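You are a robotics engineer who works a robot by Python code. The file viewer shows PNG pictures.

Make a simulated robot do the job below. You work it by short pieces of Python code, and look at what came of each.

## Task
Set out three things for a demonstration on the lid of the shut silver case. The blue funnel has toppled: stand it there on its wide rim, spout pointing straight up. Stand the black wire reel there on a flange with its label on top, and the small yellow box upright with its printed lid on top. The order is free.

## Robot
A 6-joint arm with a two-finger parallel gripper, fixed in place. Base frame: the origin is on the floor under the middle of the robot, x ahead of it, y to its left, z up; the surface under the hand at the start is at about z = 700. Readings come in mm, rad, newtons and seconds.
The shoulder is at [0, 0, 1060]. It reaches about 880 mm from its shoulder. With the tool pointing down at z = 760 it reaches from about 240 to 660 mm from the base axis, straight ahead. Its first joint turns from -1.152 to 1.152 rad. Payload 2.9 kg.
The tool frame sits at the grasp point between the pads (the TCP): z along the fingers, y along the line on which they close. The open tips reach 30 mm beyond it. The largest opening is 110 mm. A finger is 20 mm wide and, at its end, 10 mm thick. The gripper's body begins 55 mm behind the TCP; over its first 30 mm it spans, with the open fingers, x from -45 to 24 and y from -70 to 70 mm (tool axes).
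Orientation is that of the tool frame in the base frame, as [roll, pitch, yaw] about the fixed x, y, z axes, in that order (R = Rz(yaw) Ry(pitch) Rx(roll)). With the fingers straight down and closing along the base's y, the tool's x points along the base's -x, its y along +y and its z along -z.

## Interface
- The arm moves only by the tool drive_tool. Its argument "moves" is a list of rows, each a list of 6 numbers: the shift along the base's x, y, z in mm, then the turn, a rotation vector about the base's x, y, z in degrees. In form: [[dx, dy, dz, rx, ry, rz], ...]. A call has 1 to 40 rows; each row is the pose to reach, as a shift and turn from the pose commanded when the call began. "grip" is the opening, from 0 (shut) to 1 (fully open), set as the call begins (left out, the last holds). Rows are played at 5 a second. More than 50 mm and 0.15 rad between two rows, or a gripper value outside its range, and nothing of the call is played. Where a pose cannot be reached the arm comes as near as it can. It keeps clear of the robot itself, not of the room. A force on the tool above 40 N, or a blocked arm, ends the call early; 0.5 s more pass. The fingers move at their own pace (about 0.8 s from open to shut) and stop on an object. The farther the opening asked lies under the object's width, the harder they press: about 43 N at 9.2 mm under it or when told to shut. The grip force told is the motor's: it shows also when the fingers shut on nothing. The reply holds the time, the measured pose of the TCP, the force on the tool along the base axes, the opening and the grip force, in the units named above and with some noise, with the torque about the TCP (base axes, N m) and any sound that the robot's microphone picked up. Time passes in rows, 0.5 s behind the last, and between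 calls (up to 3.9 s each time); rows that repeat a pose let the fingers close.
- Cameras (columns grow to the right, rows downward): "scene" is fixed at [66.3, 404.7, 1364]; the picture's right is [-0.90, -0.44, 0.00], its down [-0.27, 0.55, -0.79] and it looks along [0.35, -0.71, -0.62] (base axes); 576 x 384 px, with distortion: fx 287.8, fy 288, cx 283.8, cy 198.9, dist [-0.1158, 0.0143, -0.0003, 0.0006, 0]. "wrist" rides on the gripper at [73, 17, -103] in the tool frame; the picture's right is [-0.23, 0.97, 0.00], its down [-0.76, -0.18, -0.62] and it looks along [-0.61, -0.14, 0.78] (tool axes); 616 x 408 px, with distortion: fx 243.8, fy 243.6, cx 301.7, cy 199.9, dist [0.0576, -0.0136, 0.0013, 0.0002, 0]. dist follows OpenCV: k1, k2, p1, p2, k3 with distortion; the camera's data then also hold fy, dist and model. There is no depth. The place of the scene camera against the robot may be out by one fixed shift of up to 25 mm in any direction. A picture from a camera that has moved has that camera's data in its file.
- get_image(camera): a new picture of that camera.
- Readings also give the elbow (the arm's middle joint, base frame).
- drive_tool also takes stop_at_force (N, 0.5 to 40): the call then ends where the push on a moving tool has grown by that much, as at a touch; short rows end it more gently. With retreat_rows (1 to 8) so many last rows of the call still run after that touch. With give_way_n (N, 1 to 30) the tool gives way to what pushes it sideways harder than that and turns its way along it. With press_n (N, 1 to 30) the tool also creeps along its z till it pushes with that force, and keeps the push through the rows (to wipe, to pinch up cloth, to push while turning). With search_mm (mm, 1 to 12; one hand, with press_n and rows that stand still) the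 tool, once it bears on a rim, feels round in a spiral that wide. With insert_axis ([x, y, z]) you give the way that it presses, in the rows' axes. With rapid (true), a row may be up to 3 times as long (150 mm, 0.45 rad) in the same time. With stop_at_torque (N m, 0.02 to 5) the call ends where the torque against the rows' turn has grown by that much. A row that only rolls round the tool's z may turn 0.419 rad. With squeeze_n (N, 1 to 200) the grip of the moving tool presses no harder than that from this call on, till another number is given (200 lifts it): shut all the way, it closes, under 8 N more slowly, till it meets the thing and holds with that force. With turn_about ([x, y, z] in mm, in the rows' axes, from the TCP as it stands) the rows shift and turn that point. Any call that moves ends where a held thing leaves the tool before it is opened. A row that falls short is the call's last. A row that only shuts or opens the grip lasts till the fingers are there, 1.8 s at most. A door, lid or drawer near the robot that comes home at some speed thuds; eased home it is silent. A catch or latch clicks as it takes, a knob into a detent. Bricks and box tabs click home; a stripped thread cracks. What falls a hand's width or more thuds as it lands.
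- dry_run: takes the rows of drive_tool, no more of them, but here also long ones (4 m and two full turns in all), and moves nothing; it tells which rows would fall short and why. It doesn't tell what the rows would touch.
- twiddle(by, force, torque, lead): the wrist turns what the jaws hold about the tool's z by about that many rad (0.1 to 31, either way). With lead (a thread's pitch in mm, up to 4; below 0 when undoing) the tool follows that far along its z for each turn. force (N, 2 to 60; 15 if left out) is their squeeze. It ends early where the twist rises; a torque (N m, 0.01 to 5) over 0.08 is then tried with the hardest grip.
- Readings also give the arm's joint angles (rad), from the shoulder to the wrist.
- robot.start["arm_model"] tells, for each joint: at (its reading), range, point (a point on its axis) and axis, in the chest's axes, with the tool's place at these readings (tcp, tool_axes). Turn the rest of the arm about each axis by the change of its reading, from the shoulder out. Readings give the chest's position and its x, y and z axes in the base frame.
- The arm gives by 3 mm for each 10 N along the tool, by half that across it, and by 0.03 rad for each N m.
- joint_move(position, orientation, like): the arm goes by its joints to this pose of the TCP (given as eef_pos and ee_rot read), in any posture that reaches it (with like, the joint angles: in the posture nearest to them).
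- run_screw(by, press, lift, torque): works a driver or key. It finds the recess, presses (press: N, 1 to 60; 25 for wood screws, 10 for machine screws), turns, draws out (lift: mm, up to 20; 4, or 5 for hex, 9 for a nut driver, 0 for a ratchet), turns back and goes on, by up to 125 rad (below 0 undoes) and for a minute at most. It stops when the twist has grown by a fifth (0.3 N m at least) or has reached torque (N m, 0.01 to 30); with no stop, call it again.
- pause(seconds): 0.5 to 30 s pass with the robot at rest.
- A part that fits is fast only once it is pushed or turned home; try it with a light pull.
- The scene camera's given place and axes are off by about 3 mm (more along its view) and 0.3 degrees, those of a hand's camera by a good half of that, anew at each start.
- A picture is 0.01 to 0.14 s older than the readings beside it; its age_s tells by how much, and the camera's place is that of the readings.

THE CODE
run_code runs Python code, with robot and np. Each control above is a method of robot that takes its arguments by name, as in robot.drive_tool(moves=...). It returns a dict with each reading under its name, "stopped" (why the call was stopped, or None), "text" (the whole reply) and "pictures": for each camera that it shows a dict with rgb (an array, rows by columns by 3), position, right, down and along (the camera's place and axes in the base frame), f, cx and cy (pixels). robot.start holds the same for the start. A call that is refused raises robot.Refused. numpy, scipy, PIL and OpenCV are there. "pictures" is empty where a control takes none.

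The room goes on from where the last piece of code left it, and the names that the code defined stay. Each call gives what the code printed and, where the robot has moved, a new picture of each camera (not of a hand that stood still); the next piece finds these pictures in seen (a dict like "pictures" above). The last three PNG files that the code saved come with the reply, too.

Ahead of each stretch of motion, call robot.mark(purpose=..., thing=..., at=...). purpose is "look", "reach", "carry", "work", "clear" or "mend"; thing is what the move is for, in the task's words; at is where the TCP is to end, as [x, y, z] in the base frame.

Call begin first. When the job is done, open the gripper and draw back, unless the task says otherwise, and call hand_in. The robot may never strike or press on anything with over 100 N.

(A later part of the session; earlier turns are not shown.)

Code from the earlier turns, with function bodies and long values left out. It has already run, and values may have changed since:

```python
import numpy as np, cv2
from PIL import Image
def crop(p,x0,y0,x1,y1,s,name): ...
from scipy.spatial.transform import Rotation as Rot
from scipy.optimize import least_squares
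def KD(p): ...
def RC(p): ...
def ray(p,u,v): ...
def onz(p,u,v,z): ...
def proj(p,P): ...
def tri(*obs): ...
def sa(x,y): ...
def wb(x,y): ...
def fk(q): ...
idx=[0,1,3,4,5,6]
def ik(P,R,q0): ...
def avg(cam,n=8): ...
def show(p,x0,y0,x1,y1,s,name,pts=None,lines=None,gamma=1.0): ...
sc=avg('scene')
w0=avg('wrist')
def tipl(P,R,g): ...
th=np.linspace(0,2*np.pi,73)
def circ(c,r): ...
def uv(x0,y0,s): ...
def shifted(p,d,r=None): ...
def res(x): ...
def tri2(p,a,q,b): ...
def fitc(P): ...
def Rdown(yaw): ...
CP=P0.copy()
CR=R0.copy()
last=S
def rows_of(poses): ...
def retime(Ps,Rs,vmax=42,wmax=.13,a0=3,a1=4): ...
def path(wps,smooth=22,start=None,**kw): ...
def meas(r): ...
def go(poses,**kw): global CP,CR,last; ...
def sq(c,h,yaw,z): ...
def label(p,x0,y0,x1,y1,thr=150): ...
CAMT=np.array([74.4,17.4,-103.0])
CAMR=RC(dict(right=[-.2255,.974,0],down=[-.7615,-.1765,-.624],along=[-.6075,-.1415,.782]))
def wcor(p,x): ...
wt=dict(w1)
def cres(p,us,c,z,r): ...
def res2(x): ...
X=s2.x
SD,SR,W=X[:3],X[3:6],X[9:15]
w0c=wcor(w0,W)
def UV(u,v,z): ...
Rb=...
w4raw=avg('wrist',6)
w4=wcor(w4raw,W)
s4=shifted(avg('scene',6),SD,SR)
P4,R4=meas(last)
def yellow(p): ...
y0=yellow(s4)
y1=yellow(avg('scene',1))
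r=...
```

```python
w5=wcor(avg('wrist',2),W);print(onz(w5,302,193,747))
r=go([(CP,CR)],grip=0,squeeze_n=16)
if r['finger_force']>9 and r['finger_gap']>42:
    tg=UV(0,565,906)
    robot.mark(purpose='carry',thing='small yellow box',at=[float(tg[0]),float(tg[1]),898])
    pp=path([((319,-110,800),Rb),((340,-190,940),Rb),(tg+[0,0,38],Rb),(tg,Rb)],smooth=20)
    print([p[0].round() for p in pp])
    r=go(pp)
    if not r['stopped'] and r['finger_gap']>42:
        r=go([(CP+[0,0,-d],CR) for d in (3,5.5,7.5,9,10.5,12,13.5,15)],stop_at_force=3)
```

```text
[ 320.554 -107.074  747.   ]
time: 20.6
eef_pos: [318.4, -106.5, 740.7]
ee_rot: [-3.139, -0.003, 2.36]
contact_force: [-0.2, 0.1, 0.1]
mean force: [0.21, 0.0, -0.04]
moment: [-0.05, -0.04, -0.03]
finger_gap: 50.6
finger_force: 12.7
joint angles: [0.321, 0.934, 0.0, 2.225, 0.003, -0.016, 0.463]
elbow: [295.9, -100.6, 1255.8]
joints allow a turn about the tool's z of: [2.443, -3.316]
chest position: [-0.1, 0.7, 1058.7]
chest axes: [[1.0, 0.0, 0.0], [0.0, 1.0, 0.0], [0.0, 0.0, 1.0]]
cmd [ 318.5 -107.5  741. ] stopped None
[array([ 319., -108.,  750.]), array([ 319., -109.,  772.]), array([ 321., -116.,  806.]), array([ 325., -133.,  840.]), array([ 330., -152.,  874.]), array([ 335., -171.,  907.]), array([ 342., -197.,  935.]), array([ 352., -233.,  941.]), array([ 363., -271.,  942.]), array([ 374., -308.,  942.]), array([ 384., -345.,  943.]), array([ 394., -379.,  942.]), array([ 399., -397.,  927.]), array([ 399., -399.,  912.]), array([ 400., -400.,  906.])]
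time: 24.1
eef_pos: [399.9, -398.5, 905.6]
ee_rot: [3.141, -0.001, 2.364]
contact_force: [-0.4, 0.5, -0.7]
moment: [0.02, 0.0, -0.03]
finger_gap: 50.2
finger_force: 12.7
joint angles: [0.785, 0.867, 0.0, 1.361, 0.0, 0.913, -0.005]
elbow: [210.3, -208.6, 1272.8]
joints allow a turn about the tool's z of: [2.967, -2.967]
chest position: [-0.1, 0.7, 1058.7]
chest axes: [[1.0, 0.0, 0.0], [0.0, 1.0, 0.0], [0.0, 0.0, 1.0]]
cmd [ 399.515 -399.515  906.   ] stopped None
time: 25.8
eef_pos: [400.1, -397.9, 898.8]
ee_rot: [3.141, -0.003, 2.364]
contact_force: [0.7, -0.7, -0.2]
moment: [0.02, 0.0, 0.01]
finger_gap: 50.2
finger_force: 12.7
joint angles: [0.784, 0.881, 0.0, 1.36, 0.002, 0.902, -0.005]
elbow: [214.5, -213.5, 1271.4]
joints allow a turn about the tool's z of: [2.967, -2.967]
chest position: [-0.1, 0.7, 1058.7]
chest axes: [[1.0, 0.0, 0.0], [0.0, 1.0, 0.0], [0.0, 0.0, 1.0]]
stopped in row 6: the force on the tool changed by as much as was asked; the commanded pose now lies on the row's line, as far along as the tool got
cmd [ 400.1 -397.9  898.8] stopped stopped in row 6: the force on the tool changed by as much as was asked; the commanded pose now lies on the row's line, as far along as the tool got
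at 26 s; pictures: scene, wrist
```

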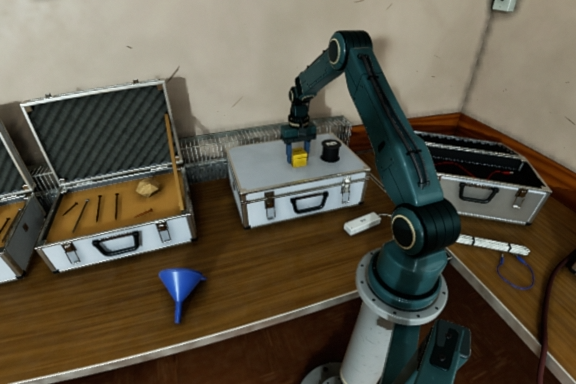

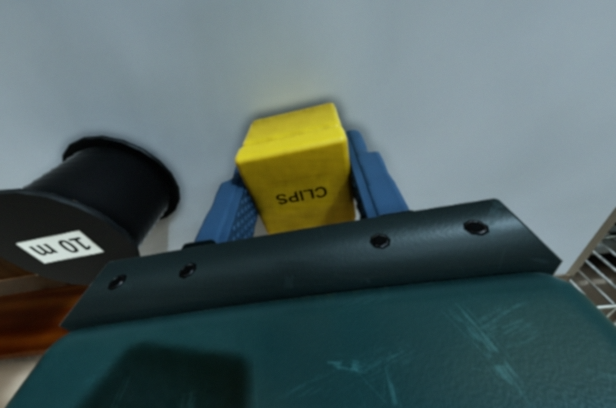

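```python
def bluecontour(p,x0,y0,x1,y1,thr=8,up=4):
    a=p['rgb'][y0:y1,x0:x1].astype(np.float32)
    f=(a[...,2]-a[...,0])/(a.sum(2)+25)*100
    f=cv2.resize(f,None,fx=up,fy=up,interpolation=cv2.INTER_CUBIC)
    cs,_=cv2.findContours((f>thr).astype(np.uint8),cv2.RETR_EXTERNAL,cv2.CHAIN_APPROX_NONE)
    c=max(cs,key=cv2.contourArea)[:,0].astype(float)
    ok=(c[:,0]>2)&(c[:,1]>2)&(c[:,0]<f.shape[1]-3)&(c[:,1]<f.shape[0]-3)
    return ((c[ok]+.5)/up-.5+[x0,y0])[::4]
def axis(az,el): return np.array([np.cos(el)*np.cos(az),np.cos(el)*np.sin(az),np.sin(el)])
def fcircles(F):
    C=F[:3];a=axis(*np.radians(F[3:5]));e1=np.cross(a,[0.01,0.02,1]);e1/=np.linalg.norm(e1);e2=np.cross(a,e1)
    R_,hc,L1,r1,L2,r2=F[5:11]
    return [C+a*l+r*(np.outer(np.cos(th),e1)+np.outer(np.sin(th),e2)) for l,r in [(0,R_),(hc,R_),(L1,r1),(L2,r2)]]
def hulls(p,F):
    cs=[proj(p,c) for c in fcircles(F)]
    return [np.vstack(g)[cv2.convexHull(np.vstack(g).astype(np.float32),returnPoints=False)[:,0]] for g in (cs[:3],cs[2:])]
def sdist(H,U):
    E=np.roll(H,-1,0)-H;k=np.linalg.norm(E,axis=1)>1e-6;E=E[k];Hh=H[k];N=np.c_[E[:,1],-E[:,0]]/np.linalg.norm(E,axis=1)[:,None]
    N*=np.sign(((Hh-Hh.mean(0))*N).sum(1))[:,None]
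    return (U@N.T-(Hh*N).sum(1)).max(1)
def fres(p,F,U): return np.min([sdist(H,U) for H in hulls(p,F)],0)
def showf(p,F,U,x0,y0,x1,y1,s,name,gamma=.7):
    a=(255*(p['rgb'][y0:y1,x0:x1]/255.)**gamma).astype(np.uint8)
    im=np.array(Image.fromarray(a).resize(((x1-x0)*s,(y1-y0)*s),Image.BICUBIC))
    cv=lambda u:np.round((u-[x0,y0]+.5)*s-.5).astype(np.int32)
    for H in hulls(p,F): cv2.polylines(im,[cv(H)],True,(255,60,60),1,cv2.LINE_AA)
    if U is not None:
        for u in cv(U): cv2.circle(im,tuple(int(k) for k in u),1,(0,255,0),-1)
    Image.fromarray(im).save(name)
s5=shifted(avg('scene',8),SD,SR)
Us=bluecontour(s5,145,255,225,335); Us=Us[Us[:,0]<200]
U0=bluecontour(w0c,520,55,616,145); U0=U0[~((U0[:,0]<554)&(U0[:,1]<102))]
def low(F):
    cs=fcircles(F);return [min(cs[0][:,2].min(),cs[1][:,2].min()),cs[3][:,2].min()]
def rf(F): return np.r_[fres(s5,F,Us),fres(w0c,F,U0)*.5,(np.array(low(F))-698)*2]
sf=least_squares(rf,[520,60,750,112,-20,55,8,90,8,150,5],loss='soft_l1',diff_step=1e-4);F=sf.x
print(F,low(F),np.std(sf.fun));a=axis(*np.radians(F[3:5]));print('tip',F[:3]+a*F[9],'neck',F[:3]+a*F[7])
showf(s5,F,Us,150,255,220,335,12,'a.png');showf(w0c,F,U0,520,55,616,145,9,'b.png');showf(w4,F,None,530,0,616,60,9,'c.png')
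```

```text
[515.588 101.908 752.226 120.637 -21.66   55.526   8.779  74.154  11.091 133.949   5.145] [np.float64(697.3901380331313), np.float64(698.0036444478116)] 0.4156927516624293
tip [452.148 209.022 702.785] neck [480.468 161.206 724.855]
at 26 s; pictures: a.png, b.png, c.png
```

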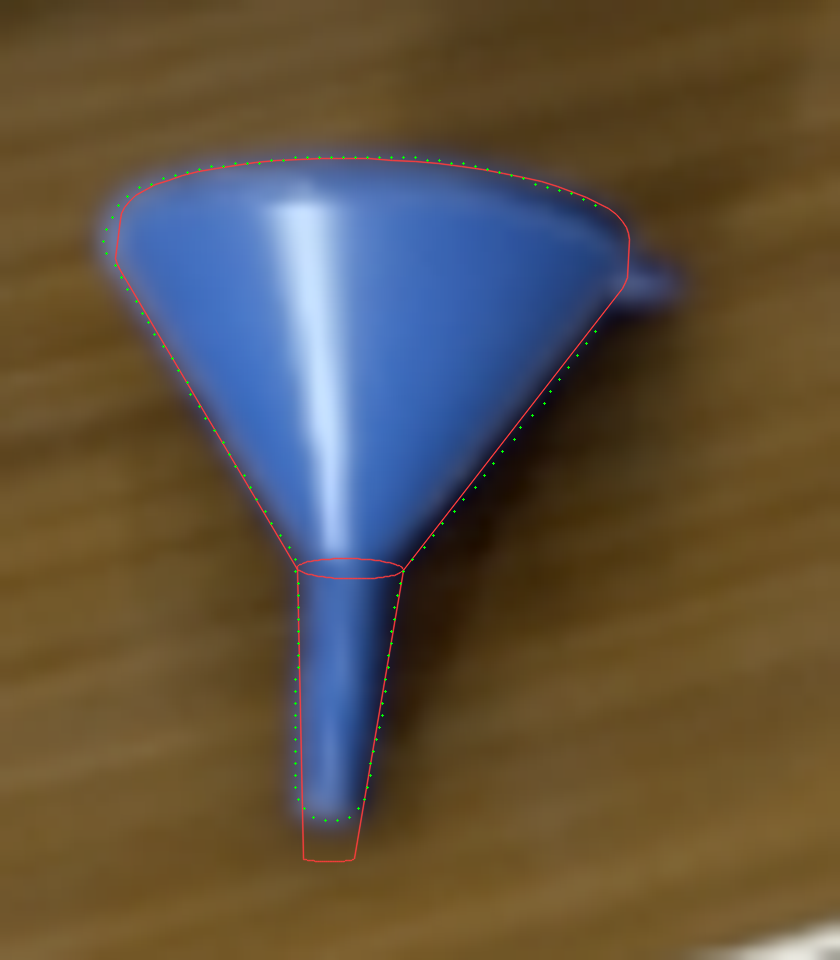

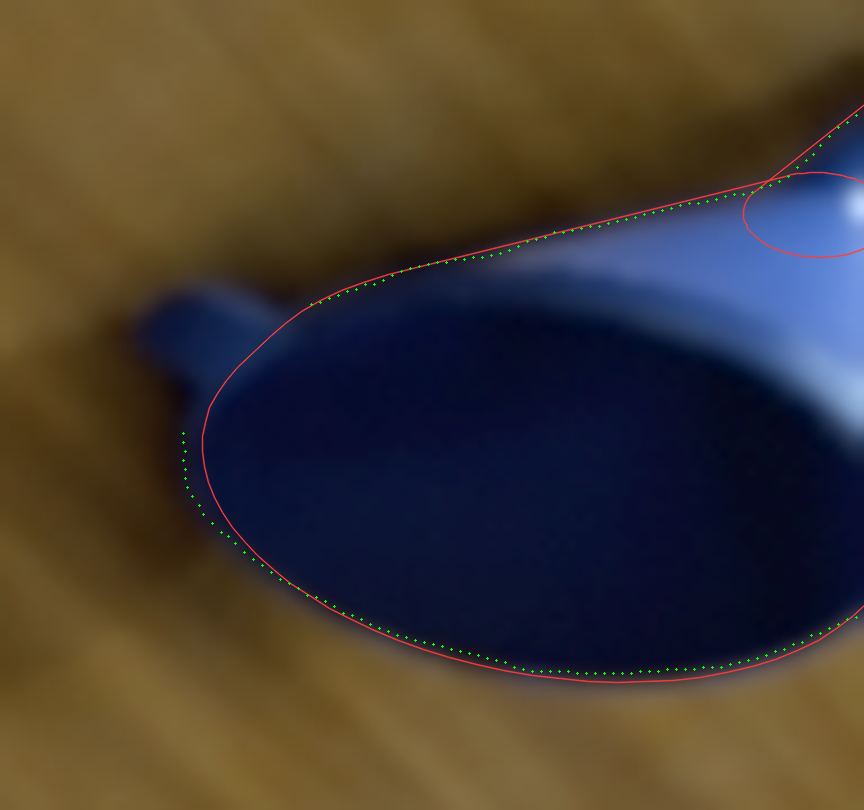

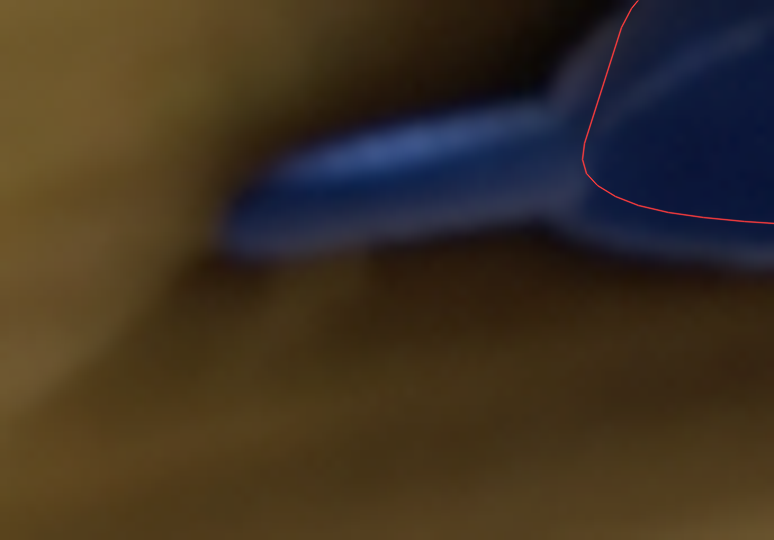

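```python
def Rt(yaw,tilt):  # fingers lean by tilt toward azimuth yaw (camera underneath for tilt>0)
    return Rot.from_euler('z',yaw,degrees=True).as_matrix()@Rot.from_euler('y',-tilt,degrees=True).as_matrix()@np.diag([-1.,1,-1])
def follow(poses,q):
    out=[]
    for P,R in poses:
        q,e=ik(P,R,q);out.append(np.r_[P,q[idx],e])
    return np.array(out),q
qn=last['joint angles']
G=np.array([472,175,717.])
for phi in (45,50,55):
    Rg=Rt(-60,phi);Pg=G-20*Rg[:,2]
    qg,e=ik(Pg,Rg,[-.6,1,0,1.6,.9,.9,0]);qg2,e2=ik(Pg,Rg,[-.6,1,0,1.6,-.9,.9,2]);print(phi,qg[idx],round(e,1),qg2[idx],round(e2,1))
    for yaw in (-60,-80,-100,-120,-135):
        Rp=Rt(yaw,phi-113);Pp=UV(128,572,856+92)-20*Rp[:,2]
        best=min([ik(Pp,Rp,[.7,1,0,1.2,s_,1.2,0]) for s_ in (-1,1)],key=lambda t:t[1]);print('    ',yaw,best[0][idx],round(best[1],1))
Rg=Rt(-60,50);Pg=G-20*Rg[:,2];Ppre=Pg-85*Rg[:,2]+[0,0,22]
pp=path([(CP+[0,0,62],CR),((412,-140,950),Rt(-50,18)),(Ppre+[-8,-70,75],Rt(-58,45)),(Ppre,Rg)],smooth=18)
o,qpre=follow(pp,qn);print(o)
print(robot.dry_run(moves=rows_of(pp))['text'])
```

```text
45 [-0.759  1.295  1.455  0.861  0.436  1.442] 0.0 [-0.759  1.295  1.455  0.861  0.436  1.442] 0.0
     -60 [ 0.626  1.209  0.797  0.607  2.007 -0.284] 153.4
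     -80 [ 0.666  1.198  0.803  0.978  2.007 -0.413] 168.9
     -100 [ 0.93   1.144  1.109 -1.466  0.73   2.132] 126.3
     -120 [ 0.982  1.163  1.089 -1.466  0.551  2.29 ] 61.4
     -135 [ 1.021  1.174  1.091 -1.466  0.436  2.373] 7.4
50 [-0.792  1.347  1.402  0.961  0.448  1.42 ] 0.0 [-0.792  1.347  1.402  0.961  0.448  1.42 ] 0.0
     -60 [ 0.62   1.213  0.748  0.616  2.007 -0.272] 134.9
     -80 [ 0.657  1.202  0.755  0.996  2.007 -0.395] 148.6
     -100 [ 0.922  1.14   1.064 -1.466  0.779  2.152] 111.9
     -120 [ 0.974  1.159  1.037 -1.466  0.612  2.33 ] 48.9
     -135 [ 1.01   1.155  1.062 -1.439  0.503  2.408] 0.0
55 [-0.821  1.404  1.34   1.063  0.459  1.389] 0.0 [-0.821  1.404  1.34   1.063  0.459  1.389] 0.0
     -60 [ 0.615  1.219  0.696  0.621  2.007 -0.257] 116.4
     -80 [ 0.648  1.208  0.708  1.01   2.007 -0.375] 128.1
     -100 [ 0.913  1.137  1.018 -1.466  0.831  2.175] 98.0
     -120 [ 0.963  1.157  0.982 -1.466  0.675  2.373] 37.4
     -135 [ 0.992  1.107  1.097 -1.365  0.559  2.39 ] 0.0
[[ 400.1   -397.891  908.392    0.783    0.865    1.357   -0.001    0.922   -0.004    0.   ]
 [ 400.119 -397.478  931.68     0.782    0.83     1.346   -0.001    0.969   -0.004    0.   ]
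 [ 401.008 -378.217  958.522    0.755    0.747    1.414    0.002    0.959    0.028    0.   ]
 [ 402.901 -337.196  958.257    0.691    0.663    1.584    0.015    0.824    0.097    0.   ]
 [ 404.794 -296.167  956.54     0.616    0.593    1.73     0.036    0.7      0.174    0.   ]
 [ 406.687 -255.138  954.822    0.529    0.535    1.854    0.065    0.588    0.26     0.   ]
 [ 408.58  -214.109  953.103    0.429    0.488    1.959    0.105    0.488    0.358    0.   ]
 [ 410.472 -173.081  951.346    0.314    0.454    2.045    0.155    0.404    0.468    0.   ]
 [ 412.258 -132.204  947.626    0.184    0.438    2.112    0.22     0.33     0.594    0.   ]
 [ 413.8    -91.935  939.532    0.039    0.449    2.161    0.301    0.262    0.735    0.   ]
 [ 415.303  -51.794  930.796   -0.112    0.48     2.184    0.391    0.222    0.885    0.   ]
 [ 416.806  -11.653  922.056   -0.262    0.526    2.181    0.482    0.213    1.032    0.   ]
 [ 418.309   28.488  913.317   -0.404    0.586    2.15     0.571    0.234    1.165    0.   ]
 [ 419.812   68.629  904.577   -0.534    0.656    2.092    0.655    0.282    1.272    0.   ]
 [ 421.315  108.77   895.838   -0.649    0.733    2.007    0.738    0.348    1.349    0.   ]
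 [ 422.846  148.836  886.78    -0.749    0.819    1.897    0.824    0.428    1.391    0.   ]
 [ 425.122  185.208  868.699   -0.824    0.927    1.765    0.902    0.496    1.407    0.   ]
 [ 427.948  211.098  842.444   -0.868    1.037    1.641    0.953    0.54     1.411    0.   ]
 [ 430.025  229.278  822.972   -0.896    1.12     1.537    0.996    0.575    1.398    0.   ]
 [ 431.303  240.464  810.987   -0.912    1.173    1.466    1.026    0.599    1.383    0.   ]
 [ 431.783  244.658  806.493   -0.918    1.193    1.437    1.038    0.608    1.376    0.   ]]
every row is in reach
at 26 s; pictures: scene, wrist
```

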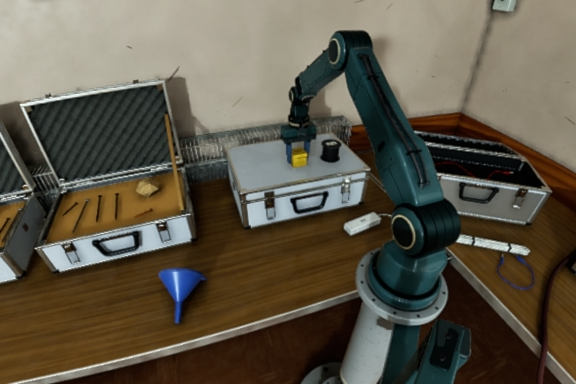

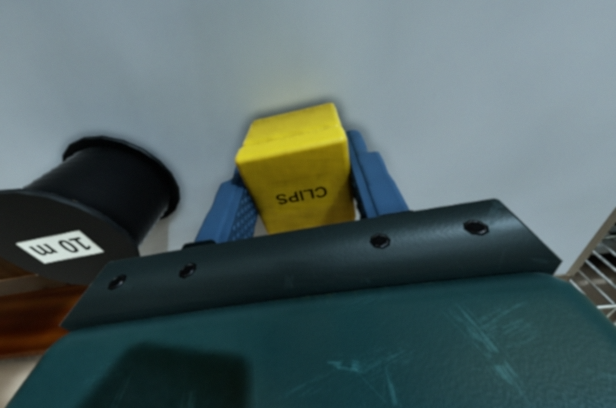

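```python
for phi in (50,55):
    Rg=Rt(-60,phi);Pg=G-20*Rg[:,2]
    qg,e=ik(Pg,Rg,[-.6,1,0,1.6,.9,.9,0]);print(phi,fk(qg)[2].round())
    for yaw in (-140,-150,-160,-170,-180):
        Rp=Rt(yaw,phi-113);Pp=UV(135,572,856+92)-20*Rp[:,2]
        for PP in (Pp,Pp+[0,0,45],Pp-70*Rp[:,2]+[0,0,40]):
            q,e=ik(PP,Rp,[.9,1.1,0,1.1,-1.2,.5,2.4]);print('    ',yaw,q[idx],round(e,1),end='')
        print()
phi=53
Rg=Rt(-60,phi);Pg=G-20*Rg[:,2];qg,e=ik(Pg,Rg,[-.6,1,0,1.6,.9,.9,0])
def carry(Pg,yaw0,phi,Gp,yaw1,t1):
    w=[(Pg+[0,0,70],Rt(yaw0,phi-2))]
    for f,P in [(.33,(462,120,915)),(.66,(462,-20,1000)),(.92,(478,-170,1022))]:
        w.append((np.array(P,float),Rt(yaw0+(yaw1-yaw0)*f,phi+(t1-phi)*f)))
    return w
Rp=Rt(-155,phi-113);Pp=UV(135,572,856+92)-20*Rp[:,2]
pp=path(carry(Pg,-60,phi,None,-155,phi-113)+[(Pp+[0,0,55],Rp),(Pp+[0,0,25],Rp)],start=(Pg,Rg))
o,_=follow(pp,qg);print(o)
```

```text
50 [[   0.    0.  941.]
 [   0.    0. 1060.]
 [  75.   76. 1084.]
 [ 256.  259. 1113.]
 [ 343.  347.  891.]
 [ 387.  322.  859.]
 [ 413.  278.  817.]]
     -140 [ 1.001  1.083  1.226 -1.325  0.425  2.32 ] 0.0     -140 [ 1.002  1.012  1.209 -1.366  0.446  2.415] 0.0     -140 [ 1.111  0.987  1.166 -1.466  0.514  2.469] 6.0
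     -150 [ 0.998  0.979  1.462 -1.171  0.262  2.229] 0.0     -150 [ 0.999  0.899  1.453 -1.196  0.296  2.316] 0.0     -150 [ 1.117  0.853  1.454 -1.285  0.39   2.332] 2.8
     -160 [ 0.981  0.899  1.648 -1.051  0.079  2.203] 0.0     -160 [ 0.982  0.81   1.642 -1.06   0.126  2.286] 0.0     -160 [ 1.115  0.735  1.702 -1.14   0.223  2.252] 0.0
     -170 [ 0.949  0.833  1.799 -0.942 -0.115  2.227] 0.0     -170 [ 0.949  0.736  1.795 -0.935 -0.055  2.309] 0.0     -170 [ 1.086  0.638  1.901 -1.014  0.033  2.239] 0.0
     -180 [ 0.898  0.778  1.921 -0.821 -0.313  2.305] 0.0     -180 [ 0.896  0.673  1.918 -0.798 -0.239  2.388] 0.0     -180 [ 1.029  0.554  2.062 -0.886 -0.171  2.29 ] 0.0
55 [[   0.    0.  941.]
 [   0.    0. 1060.]
 [  74.   80. 1078.]
 [ 250.  269. 1092.]
 [ 335.  360.  871.]
 [ 381.  332.  844.]
 [ 409.  285.  806.]]
     -140 [ 0.981  1.039  1.247 -1.252  0.478  2.317] 0.0     -140 [ 0.983  0.973  1.22  -1.301  0.507  2.418] 0.0     -140 [ 1.091  0.964  1.125 -1.448  0.584  2.524] 0.0
     -150 [ 0.976  0.939  1.468 -1.097  0.315  2.249] 0.0     -150 [ 0.977  0.863  1.45  -1.127  0.358  2.338] 0.0     -150 [ 1.096  0.809  1.447 -1.227  0.452  2.362] 0.0
     -160 [ 0.958  0.86   1.642 -0.973  0.139  2.243] 0.0     -160 [ 0.959  0.775  1.629 -0.987  0.194  2.326] 0.0     -160 [ 1.084  0.691  1.682 -1.068  0.289  2.304] 0.0
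     -170 [ 0.924  0.794  1.785 -0.857 -0.044  2.287] 0.0     -170 [ 0.924  0.702  1.773 -0.856  0.024  2.366] 0.0     -170 [ 1.052  0.593  1.87  -0.933  0.11   2.313] 0.0
     -180 [ 0.872  0.739  1.9   -0.729 -0.225  2.383] 0.0     -180 [ 0.87   0.64   1.889 -0.714 -0.143  2.458] 0.0     -180 [ 0.993  0.508  2.022 -0.793 -0.075  2.384] 0.0
[[ 464.014  188.828  738.501   -0.808    1.354    1.389    1.018    0.457    1.4      0.   ]
 [ 464.011  188.726  761.488   -0.805    1.29     1.438    1.01     0.464    1.391    0.   ]
 [ 463.924  185.768  797.807   -0.787    1.181    1.509    0.98     0.492    1.386    0.   ]
 [ 463.621  175.409  821.576   -0.737    1.082    1.564    0.896    0.543    1.432    0.   ]
 [ 463.312  164.846  839.446   -0.682    1.001    1.602    0.807    0.593    1.483    0.   ]
 [ 463.003  154.282  857.245   -0.623    0.926    1.631    0.714    0.644    1.534    0.   ]
 [ 462.694  143.717  875.044   -0.56     0.856    1.653    0.617    0.698    1.588    0.   ]
 [ 462.385  133.128  892.835   -0.493    0.792    1.668    0.513    0.753    1.648    0.   ]
 [ 462.11   121.261  910.175   -0.42     0.732    1.684    0.398    0.799    1.72     0.   ]
 [ 462.006  103.544  924.775   -0.335    0.67     1.725    0.273    0.793    1.803    0.   ]
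 [ 462.      82.877  937.538   -0.243    0.611    1.773    0.15     0.761    1.879    0.   ]
 [ 462.      62.05   950.184   -0.147    0.561    1.812    0.03     0.731    1.947    0.   ]
 [ 462.      41.222  962.83    -0.047    0.52     1.841   -0.091    0.703    2.01     0.   ]
 [ 462.      20.394  975.475    0.055    0.488    1.862   -0.213    0.679    2.07     0.   ]
 [ 462.029   -0.52   988.047    0.158    0.466    1.874   -0.334    0.656    2.13     0.   ]
 [ 462.774  -23.423  998.739    0.262    0.454    1.885   -0.448    0.619    2.18     0.   ]
 [ 465.275  -50.604 1004.441    0.366    0.454    1.903   -0.539    0.549    2.199    0.   ]
 [ 468.274  -78.82  1008.627    0.465    0.465    1.915   -0.623    0.473    2.209    0.   ]
 [ 471.287 -107.063 1012.769    0.56     0.487    1.917   -0.707    0.401    2.221    0.   ]
 [ 474.3   -135.371 1016.901    0.647    0.517    1.911   -0.789    0.331    2.236    0.   ]
 [ 477.367 -167.777 1020.387    0.733    0.56     1.888   -0.871    0.268    2.252    0.   ]
 [ 479.611 -208.252 1019.594    0.815    0.621    1.822   -0.939    0.251    2.258    0.   ]
 [ 481.349 -248.706 1017.153    0.883    0.689    1.732   -0.996    0.255    2.272    0.   ]
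 [ 482.896 -285.043 1014.098    0.937    0.755    1.637   -1.045    0.258    2.297    0.   ]
 [ 483.897 -308.586 1003.671    0.969    0.815    1.572   -1.073    0.251    2.303    0.   ]
 [ 484.172 -315.04   988.947    0.977    0.853    1.558   -1.074    0.236    2.283    0.   ]
 [ 484.227 -316.326  983.       0.979    0.866    1.556   -1.073    0.23     2.273    0.   ]]
at 26 s; pictures: none, as the robot has not moved
```

```python
def wcam(P,R,img):
    p=dict(img);M=R@CAMR;p.update(position=P+R@CAMT,right=M[:,0],down=M[:,1],along=M[:,2]);return wcor(p,W)
F[9]=126;F[4]=-23
Rg=Rt(-60,53);Pg=G-20*Rg[:,2]
ims=[]
for back,up,t in [(85,22,53),(70,45,50),(60,25,53),(70,50,44)]:
    p=wcam(Pg-back*Rg[:,2]+[0,0,up],Rt(-60,t),w5);im=w5['rgb'].copy()
    for H in hulls(p,F): cv2.polylines(im,[np.round(H).astype(np.int32)],True,(255,0,0),1)
    ims.append(im)
Image.fromarray(np.vstack([np.hstack(ims[:2]),np.hstack(ims[2:])])).save('a.png')
```

```text
at 26 s; pictures: a.png
```

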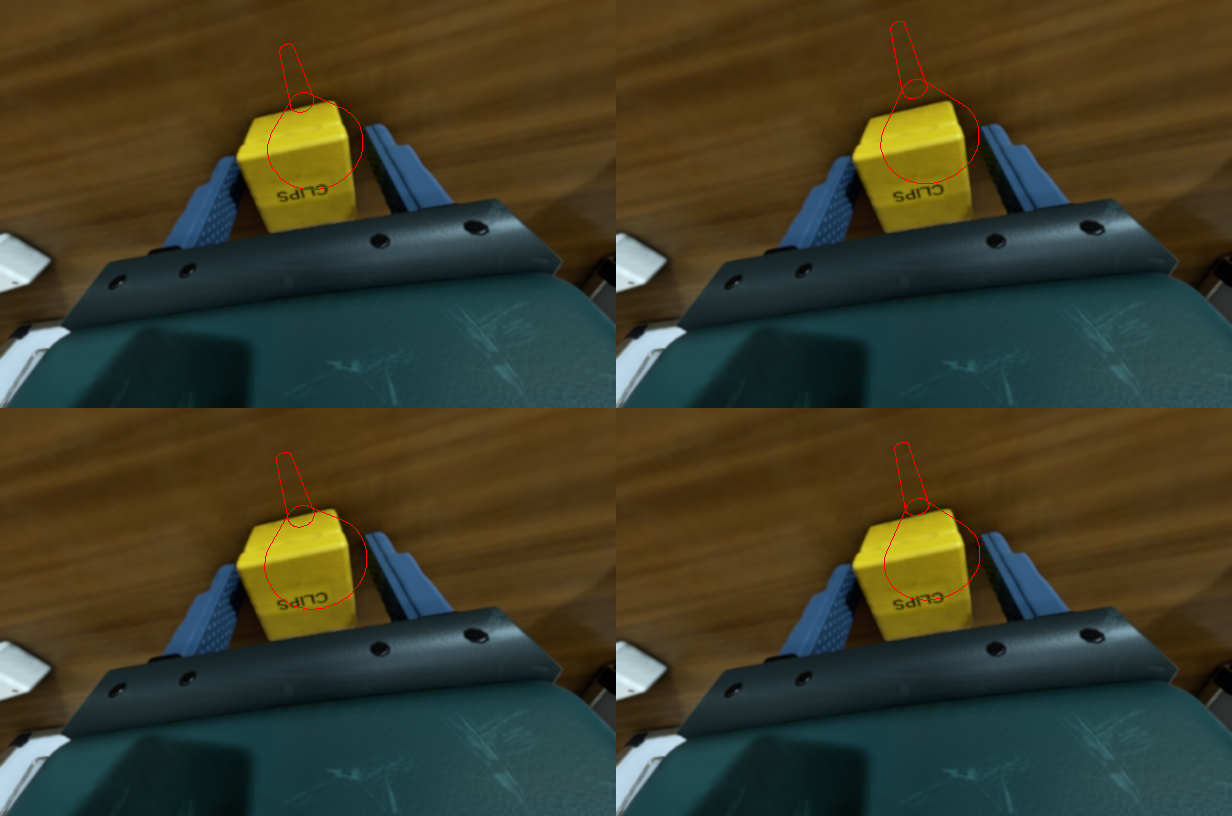

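```python
robot.mark(purpose='clear',thing='small yellow box',at=[400,-398,960])
r=go([(CP,CR)],grip=0.66)
if r['finger_gap']>65:
    Ppre=Pg-60*Rg[:,2]+[0,0,35];Rpre=Rt(-60,49)
    pp=path([(CP+[0,0,66],CR),((412,-140,955),Rt(-50,18)),(Ppre+[-10,-70,85],Rt(-58,43)),(Ppre,Rpre)],smooth=18)
    print(len(pp),robot.dry_run(moves=rows_of(pp))['text'])
    robot.mark(purpose='reach',thing='blue funnel',at=[float(x) for x in Pg])
    r=go(pp)
```

```text
time: 26.5
eef_pos: [400.1, -397.9, 898.8]
ee_rot: [3.141, -0.003, 2.364]
contact_force: [-0.7, 0.2, -0.3]
mean force: [-0.07, 0.26, 0.17]
moment: [-0.01, 0.02, 0.0]
finger_gap: 72.3
finger_force: 0.0
joint angles: [0.784, 0.881, 0.0, 1.36, 0.002, 0.902, -0.005]
elbow: [214.5, -213.5, 1271.4]
joints allow a turn about the tool's z of: [2.967, -2.967]
chest position: [-0.1, 0.7, 1058.7]
chest axes: [[1.0, 0.0, 0.0], [0.0, 1.0, 0.0], [0.0, 0.0, 1.0]]
cmd [ 400.1 -397.9  898.8] stopped None
21 every row is in reach
time: 31.2
eef_pos: [439.3, 230.2, 797.9]
ee_rot: [-3.141, 0.859, 2.09]
contact_force: [1.0, 0.2, 0.6]
moment: [0.0, 0.01, 0.03]
finger_gap: 72.3
finger_force: 0.0
joint angles: [-0.88, 1.19, 0.0, 1.468, 1.002, 0.571, 1.395]
elbow: [226.2, 271.0, 1168.4]
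joints allow a turn about the tool's z of: [1.571, -4.363]
chest position: [-0.1, 0.7, 1058.7]
chest axes: [[1.0, 0.0, 0.0], [0.0, 1.0, 0.0], [0.0, 0.0, 1.0]]
cmd [440.055 230.331 800.145] stopped None
at 31 s; pictures: scene, wrist
```

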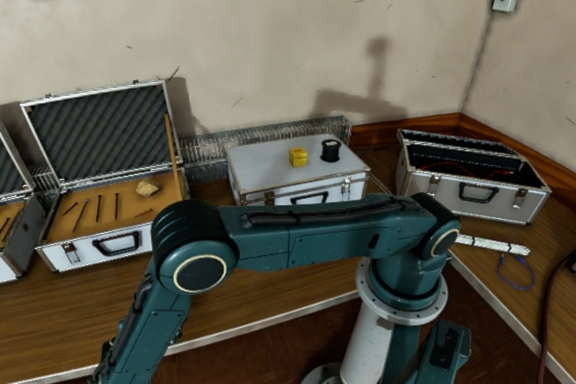

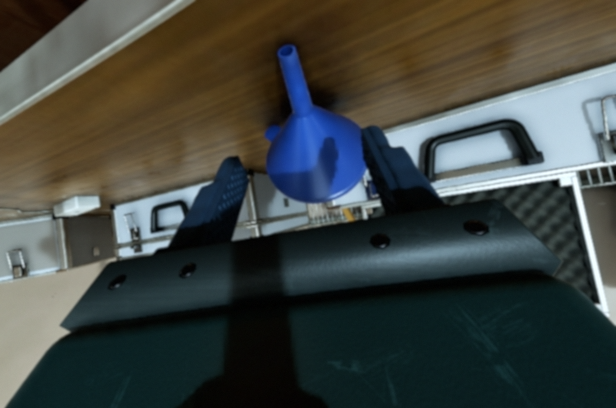

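```python
w6raw=avg('wrist',8);w6=wcor(w6raw,W);P6,R6=meas(last)
print((w6raw['position']-P6)@R6, np.degrees(Rot.from_matrix((R6@CAMR).T@RC(w6raw)).as_rotvec()))
show(w6,250,30,385,215,7,'a.png',gamma=.7)
showf(w6,F,None,250,30,385,215,6,'b.png')
```

```text
[  72.245   16.456 -102.281] [0.025 0.008 0.122]
at 31 s; pictures: a.png, b.png
```

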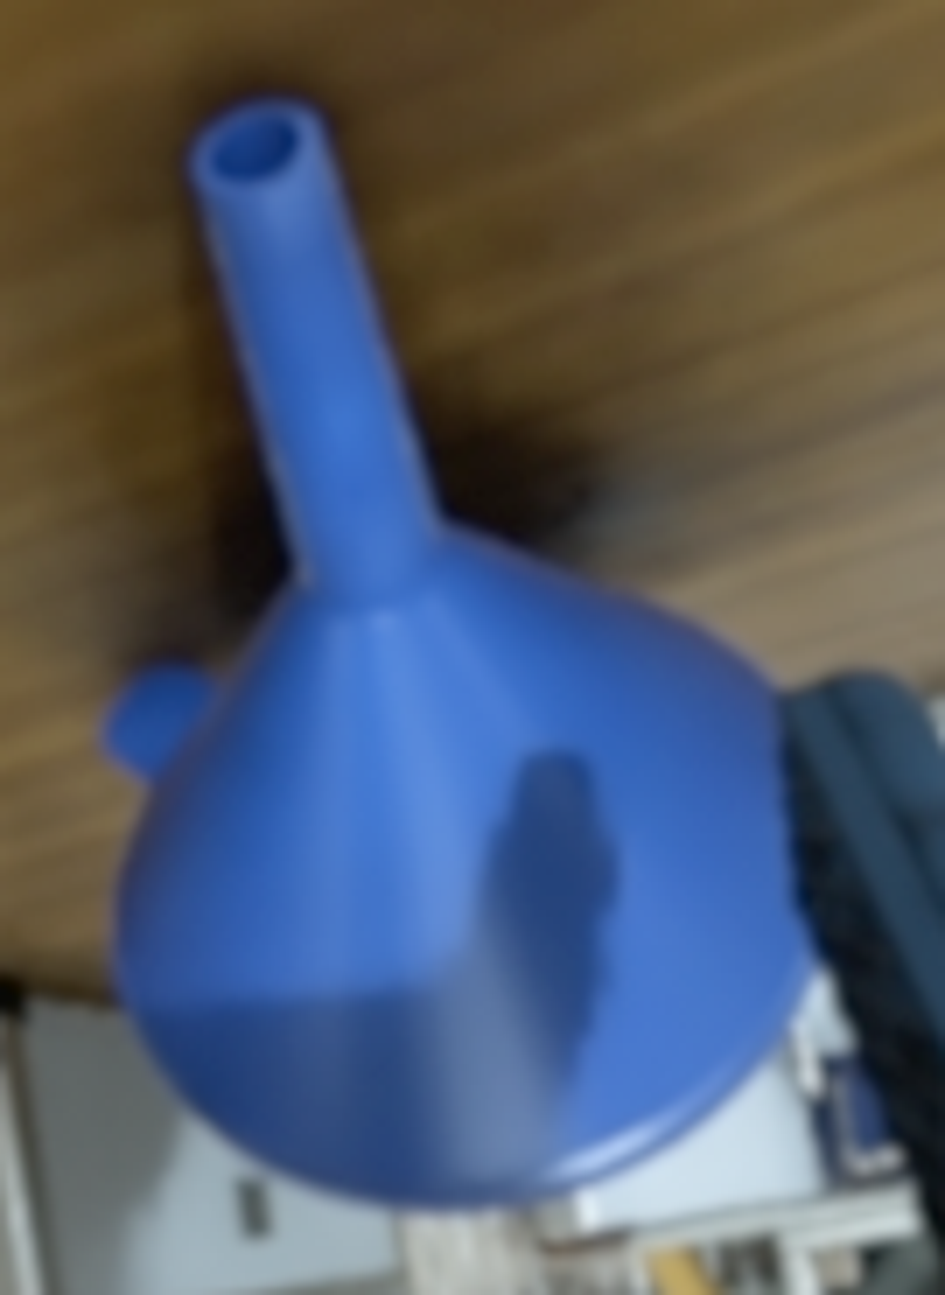

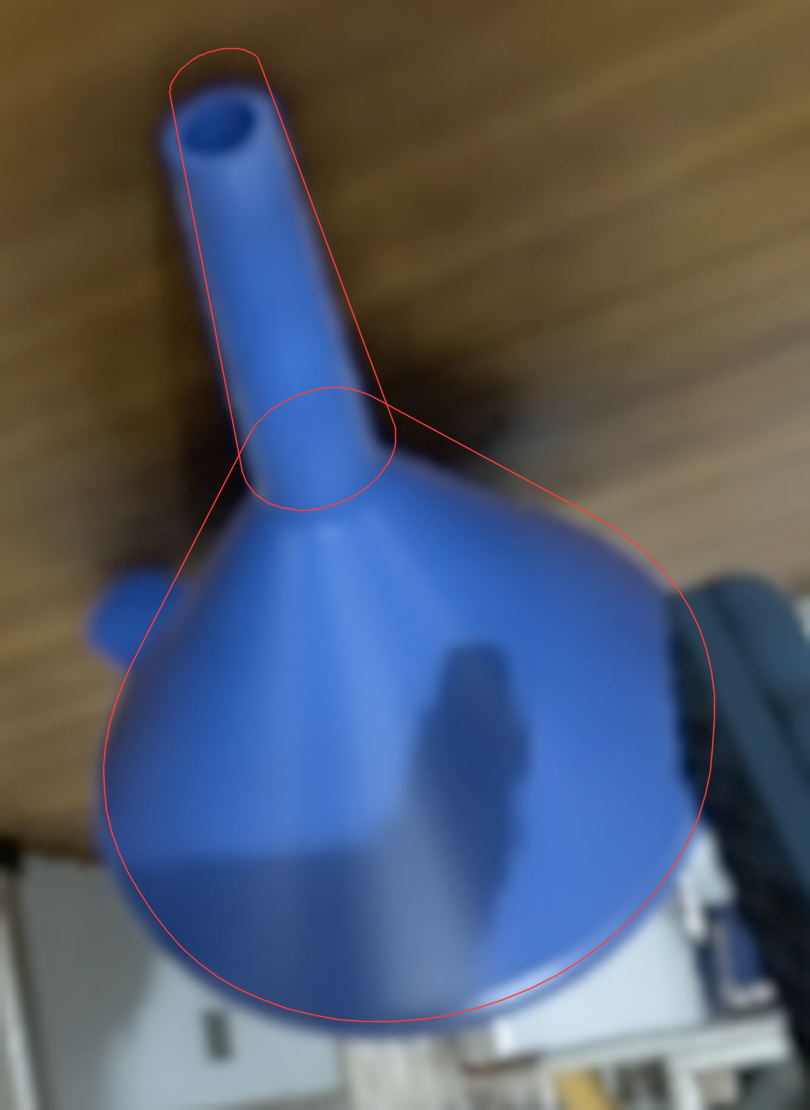

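```python
CAMT=np.array([73.4,17.1,-102.8]); wt.update(position=CAMT)
A6=uv(250,30,7)
U6=np.array([A6(*q) for q in [(190,160),(200,130),(230,103),(275,93),(315,105),(335,145),(365,260),(400,385),(435,505),(203,230),(232,340),(262,455),(288,560),
 (470,530),(540,560),(620,595),(700,632),(760,682),(270,610),(235,665),(150,790),(122,860),(112,940),(130,1025),(185,1110),(260,1168),(350,1200),(450,1210),(560,1195),(660,1150),(740,1088),(790,1020),(810,965)]])
def rf2(y):
    x=y[:27];F=y[27:38];b=y[38:40];d6=y[40:43]
    ps=shifted(sc,x[:3],x[3:6]);p0=wcor(w0,x[9:15]);p6=shifted(wcor(w6raw,x[9:15]),d6)
    a=axis(*np.radians(F[3:5]));tip=F[:3]+a*F[9]
    return np.r_[res2(x),(fres(ps,F,Us)-b[0])/1.2,(fres(p0,F,U0)-b[1])/2.0,fres(p6,F,U6)/.6,(proj(p6,tip)[0]-A6(254,146))/.5,(np.array(low(F))-x[15])/.5,b/.6,d6/.7]
y0=np.r_[X,515,102,754,120.6,-23,56,3,72,8.5,124,6,.5,0,0,0,0]
sj=least_squares(rf2,y0,x_scale='jac');Y=sj.x;sd=np.sqrt(np.diag(np.linalg.inv(sj.jac.T@sj.jac)))
F=Y[27:38];print('F',F,'\nsd',sd[27:38],'\nzt',Y[15],sd[15],'W',Y[9:12],np.degrees(Y[12:15]),'SD',Y[:3],'b',Y[38:],low(F))
a=axis(*np.radians(F[3:5]));print('tip',F[:3]+a*F[9],'neck',F[:3]+a*F[7])
SD,SR,W=Y[:3],Y[3:6],Y[9:15]
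w6=shifted(wcor(w6raw,W),Y[40:43]);print(fres(w6,F,U6))
showf(w6,F,U6,250,30,385,215,5,'a.png');showf(shifted(sc,SD,SR),F,Us,150,255,220,335,10,'b.png');showf(wcor(w0,W),F,U0,520,55,616,145,8,'c.png')
```

```text
F [513.777 102.528 753.372 120.098 -22.67   56.5     5.606  71.212   9.379 123.905   6.756] 
sd [0.75  0.966 0.868 0.164 0.371 0.496 1.688 1.085 0.327 0.929 0.206] 
zt 699.254452243833 0.8453445729889186 W [0.028 2.831 1.332] [-0.003  0.106  0.025] SD [-4.895  0.79  12.955] b [ 0.547 -0.306 -0.262  0.186 -0.395] [np.float64(699.0875212747609), np.float64(699.3827430496698)]
tip [456.442 201.443 705.615] neck [480.825 159.378 725.925]
[-0.445 -0.063  0.37   0.114  0.032  0.406 -0.011 -0.137 -0.065  0.13   0.131  0.176  0.409  0.062  0.101  0.051  0.145 -0.132 -0.798 -0.791  0.015
  0.026  0.219  0.34   0.21  -0.11  -0.516 -0.468  0.065  0.101  0.371  0.196 -0.513]
at 31 s; pictures: a.png, b.png, c.png
```

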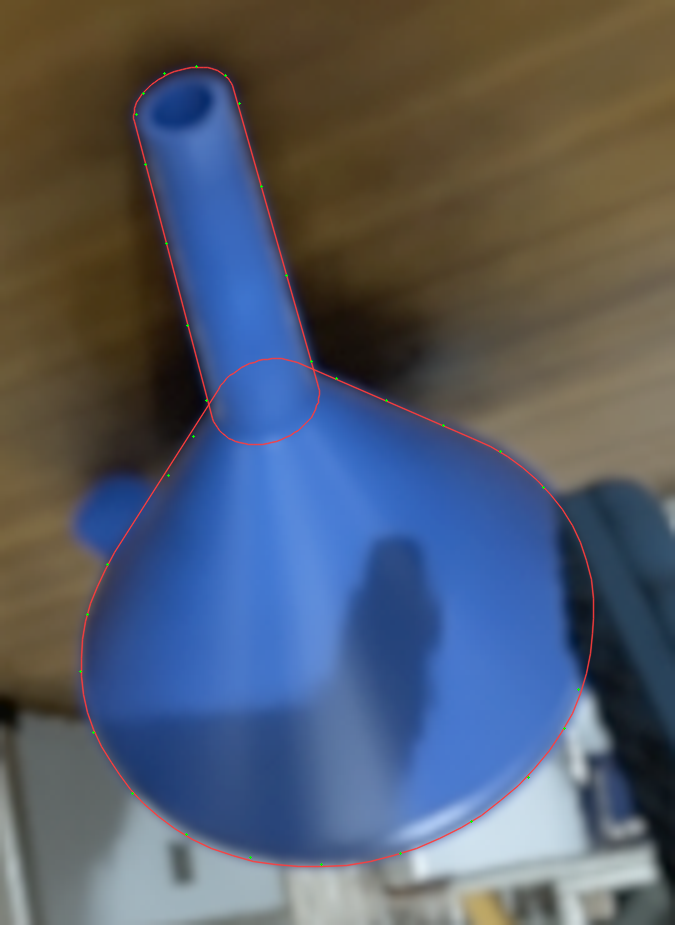

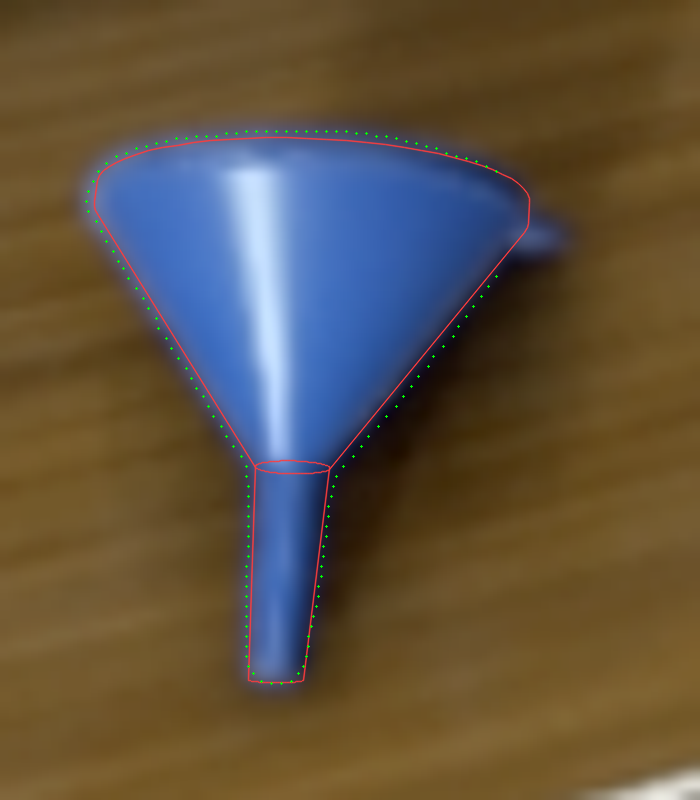

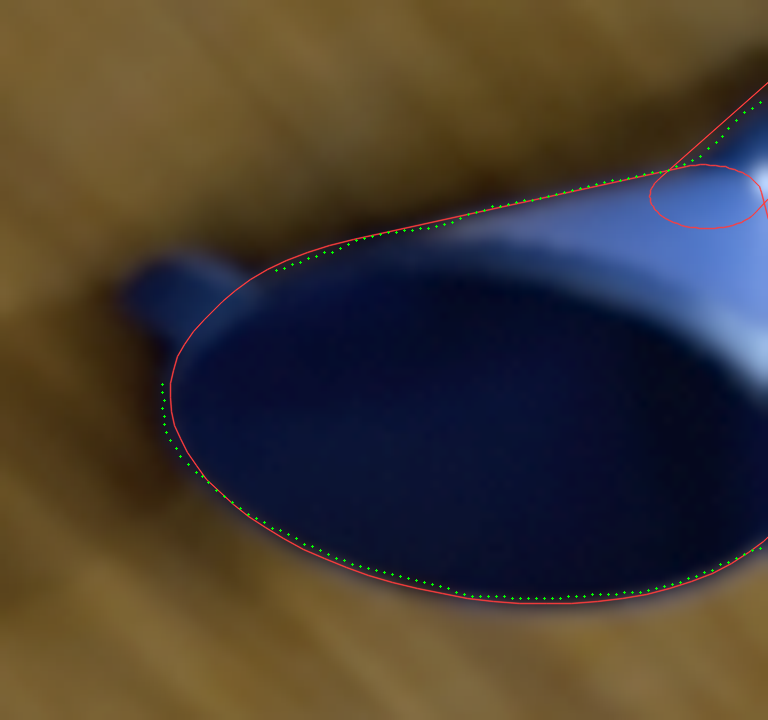

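```python
a=axis(*np.radians(F[3:5]));G=F[:3]+a*90
Rg=Rt(F[3]-180,53);Pg=G-20*Rg[:,2];print(G,Pg)
robot.mark(purpose='reach',thing='blue funnel',at=[float(x) for x in Pg])
off=np.array([.5,0,1.3])
pp=path([(Pg+off-25*Rg[:,2]+[0,0,8],Rg),(Pg+off,Rg)],smooth=10,vmax=22,a0=2,a1=4)
r=go(pp,grip=0.38)
w7raw=avg('wrist',5);w7=wcor(w7raw,W);P7,R7=meas(last)
print('grip pt in tool',(G-P7)@R7,'axis',a@R7)
showf(w7,F,None,220,90,420,260,5,'a.png')
```

```text
[472.131 174.377 718.683] [464.121 188.196 730.72 ]
time: 33.1
eef_pos: [464.0, 186.7, 731.5]
ee_rot: [-3.14, 0.934, 2.094]
contact_force: [-1.2, -0.2, -0.4]
moment: [0.0, 0.0, 0.01]
finger_gap: 49.2
finger_force: 0.0
joint angles: [-0.808, 1.379, 0.0, 1.37, 1.03, 0.454, 1.4]
elbow: [254.0, 263.0, 1100.6]
joints allow a turn about the tool's z of: [1.571, -4.363]
chest position: [-0.1, 0.7, 1058.7]
chest axes: [[1.0, 0.0, 0.0], [0.0, 1.0, 0.0], [0.0, 0.0, 1.0]]
cmd [464.621 188.196 732.02 ] stopped None
grip pt in tool [ 1.542  0.916 19.469] axis [ 0.859 -0.003 -0.513]
at 33 s; pictures: scene, wrist, a.png
```

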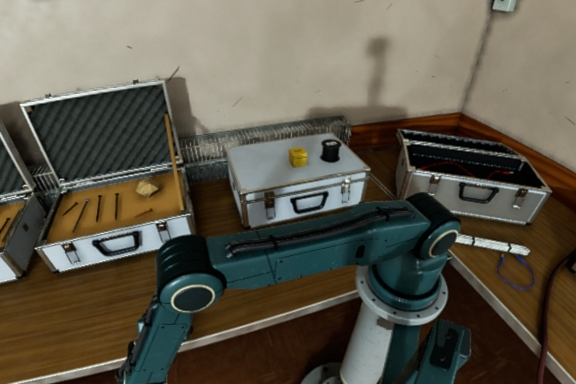

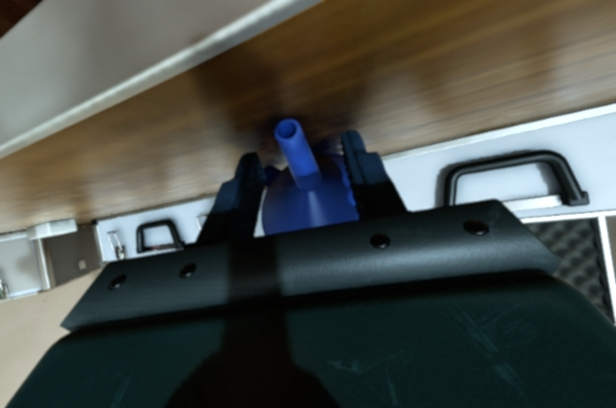

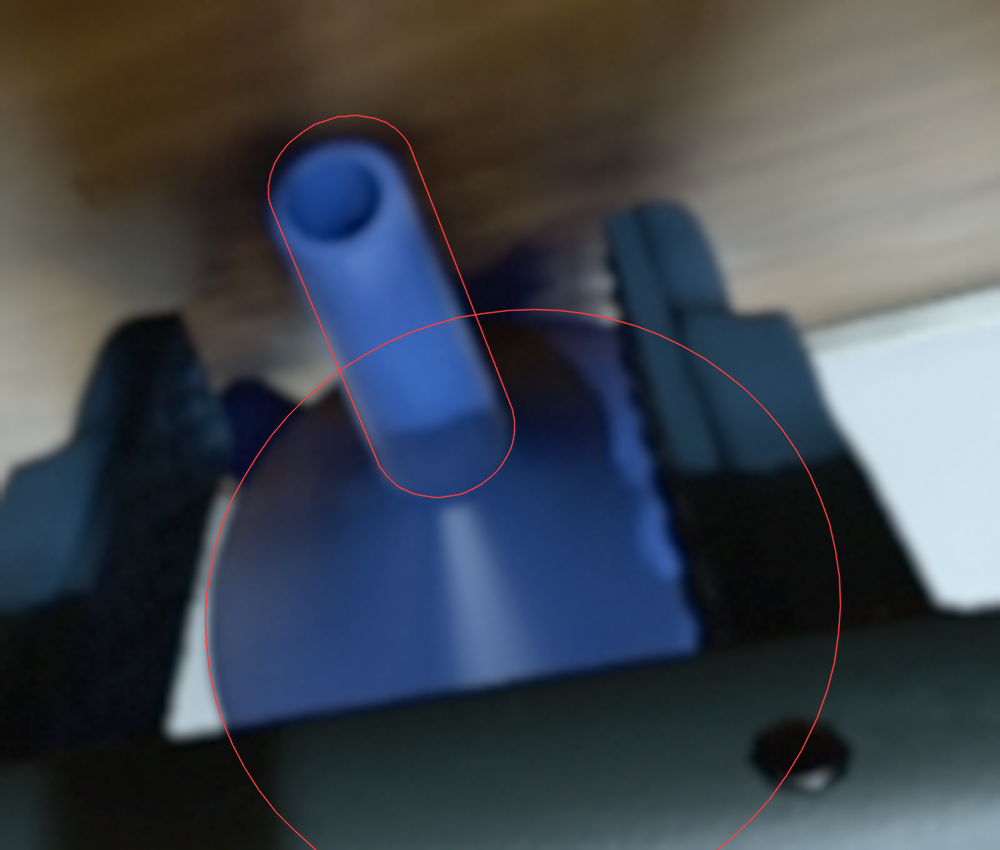

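```python
r=go([(CP,CR)],grip=0,squeeze_n=36)
w8raw=avg('wrist',5);w8=wcor(w8raw,W);P8,R8=meas(last)
showf(w8,F,None,220,90,420,260,5,'a.png')
```

```text
time: 34.6
eef_pos: [463.6, 187.2, 731.2]
ee_rot: [-3.14, 0.934, 2.094]
contact_force: [-0.5, -0.6, -0.6]
mean force: [-0.29, -0.04, -0.28]
moment: [-0.03, -0.02, -0.01]
finger_gap: 16.9
finger_force: 30.4
joint angles: [-0.81, 1.379, 0.0, 1.37, 1.03, 0.456, 1.401]
elbow: [254.1, 266.5, 1100.9]
joints allow a turn about the tool's z of: [1.571, -4.363]
chest position: [-0.1, 0.7, 1058.7]
chest axes: [[1.0, 0.0, 0.0], [0.0, 1.0, 0.0], [0.0, 0.0, 1.0]]
cmd [464.621 188.196 732.02 ] stopped None
at 35 s; pictures: scene, wrist, a.png
```

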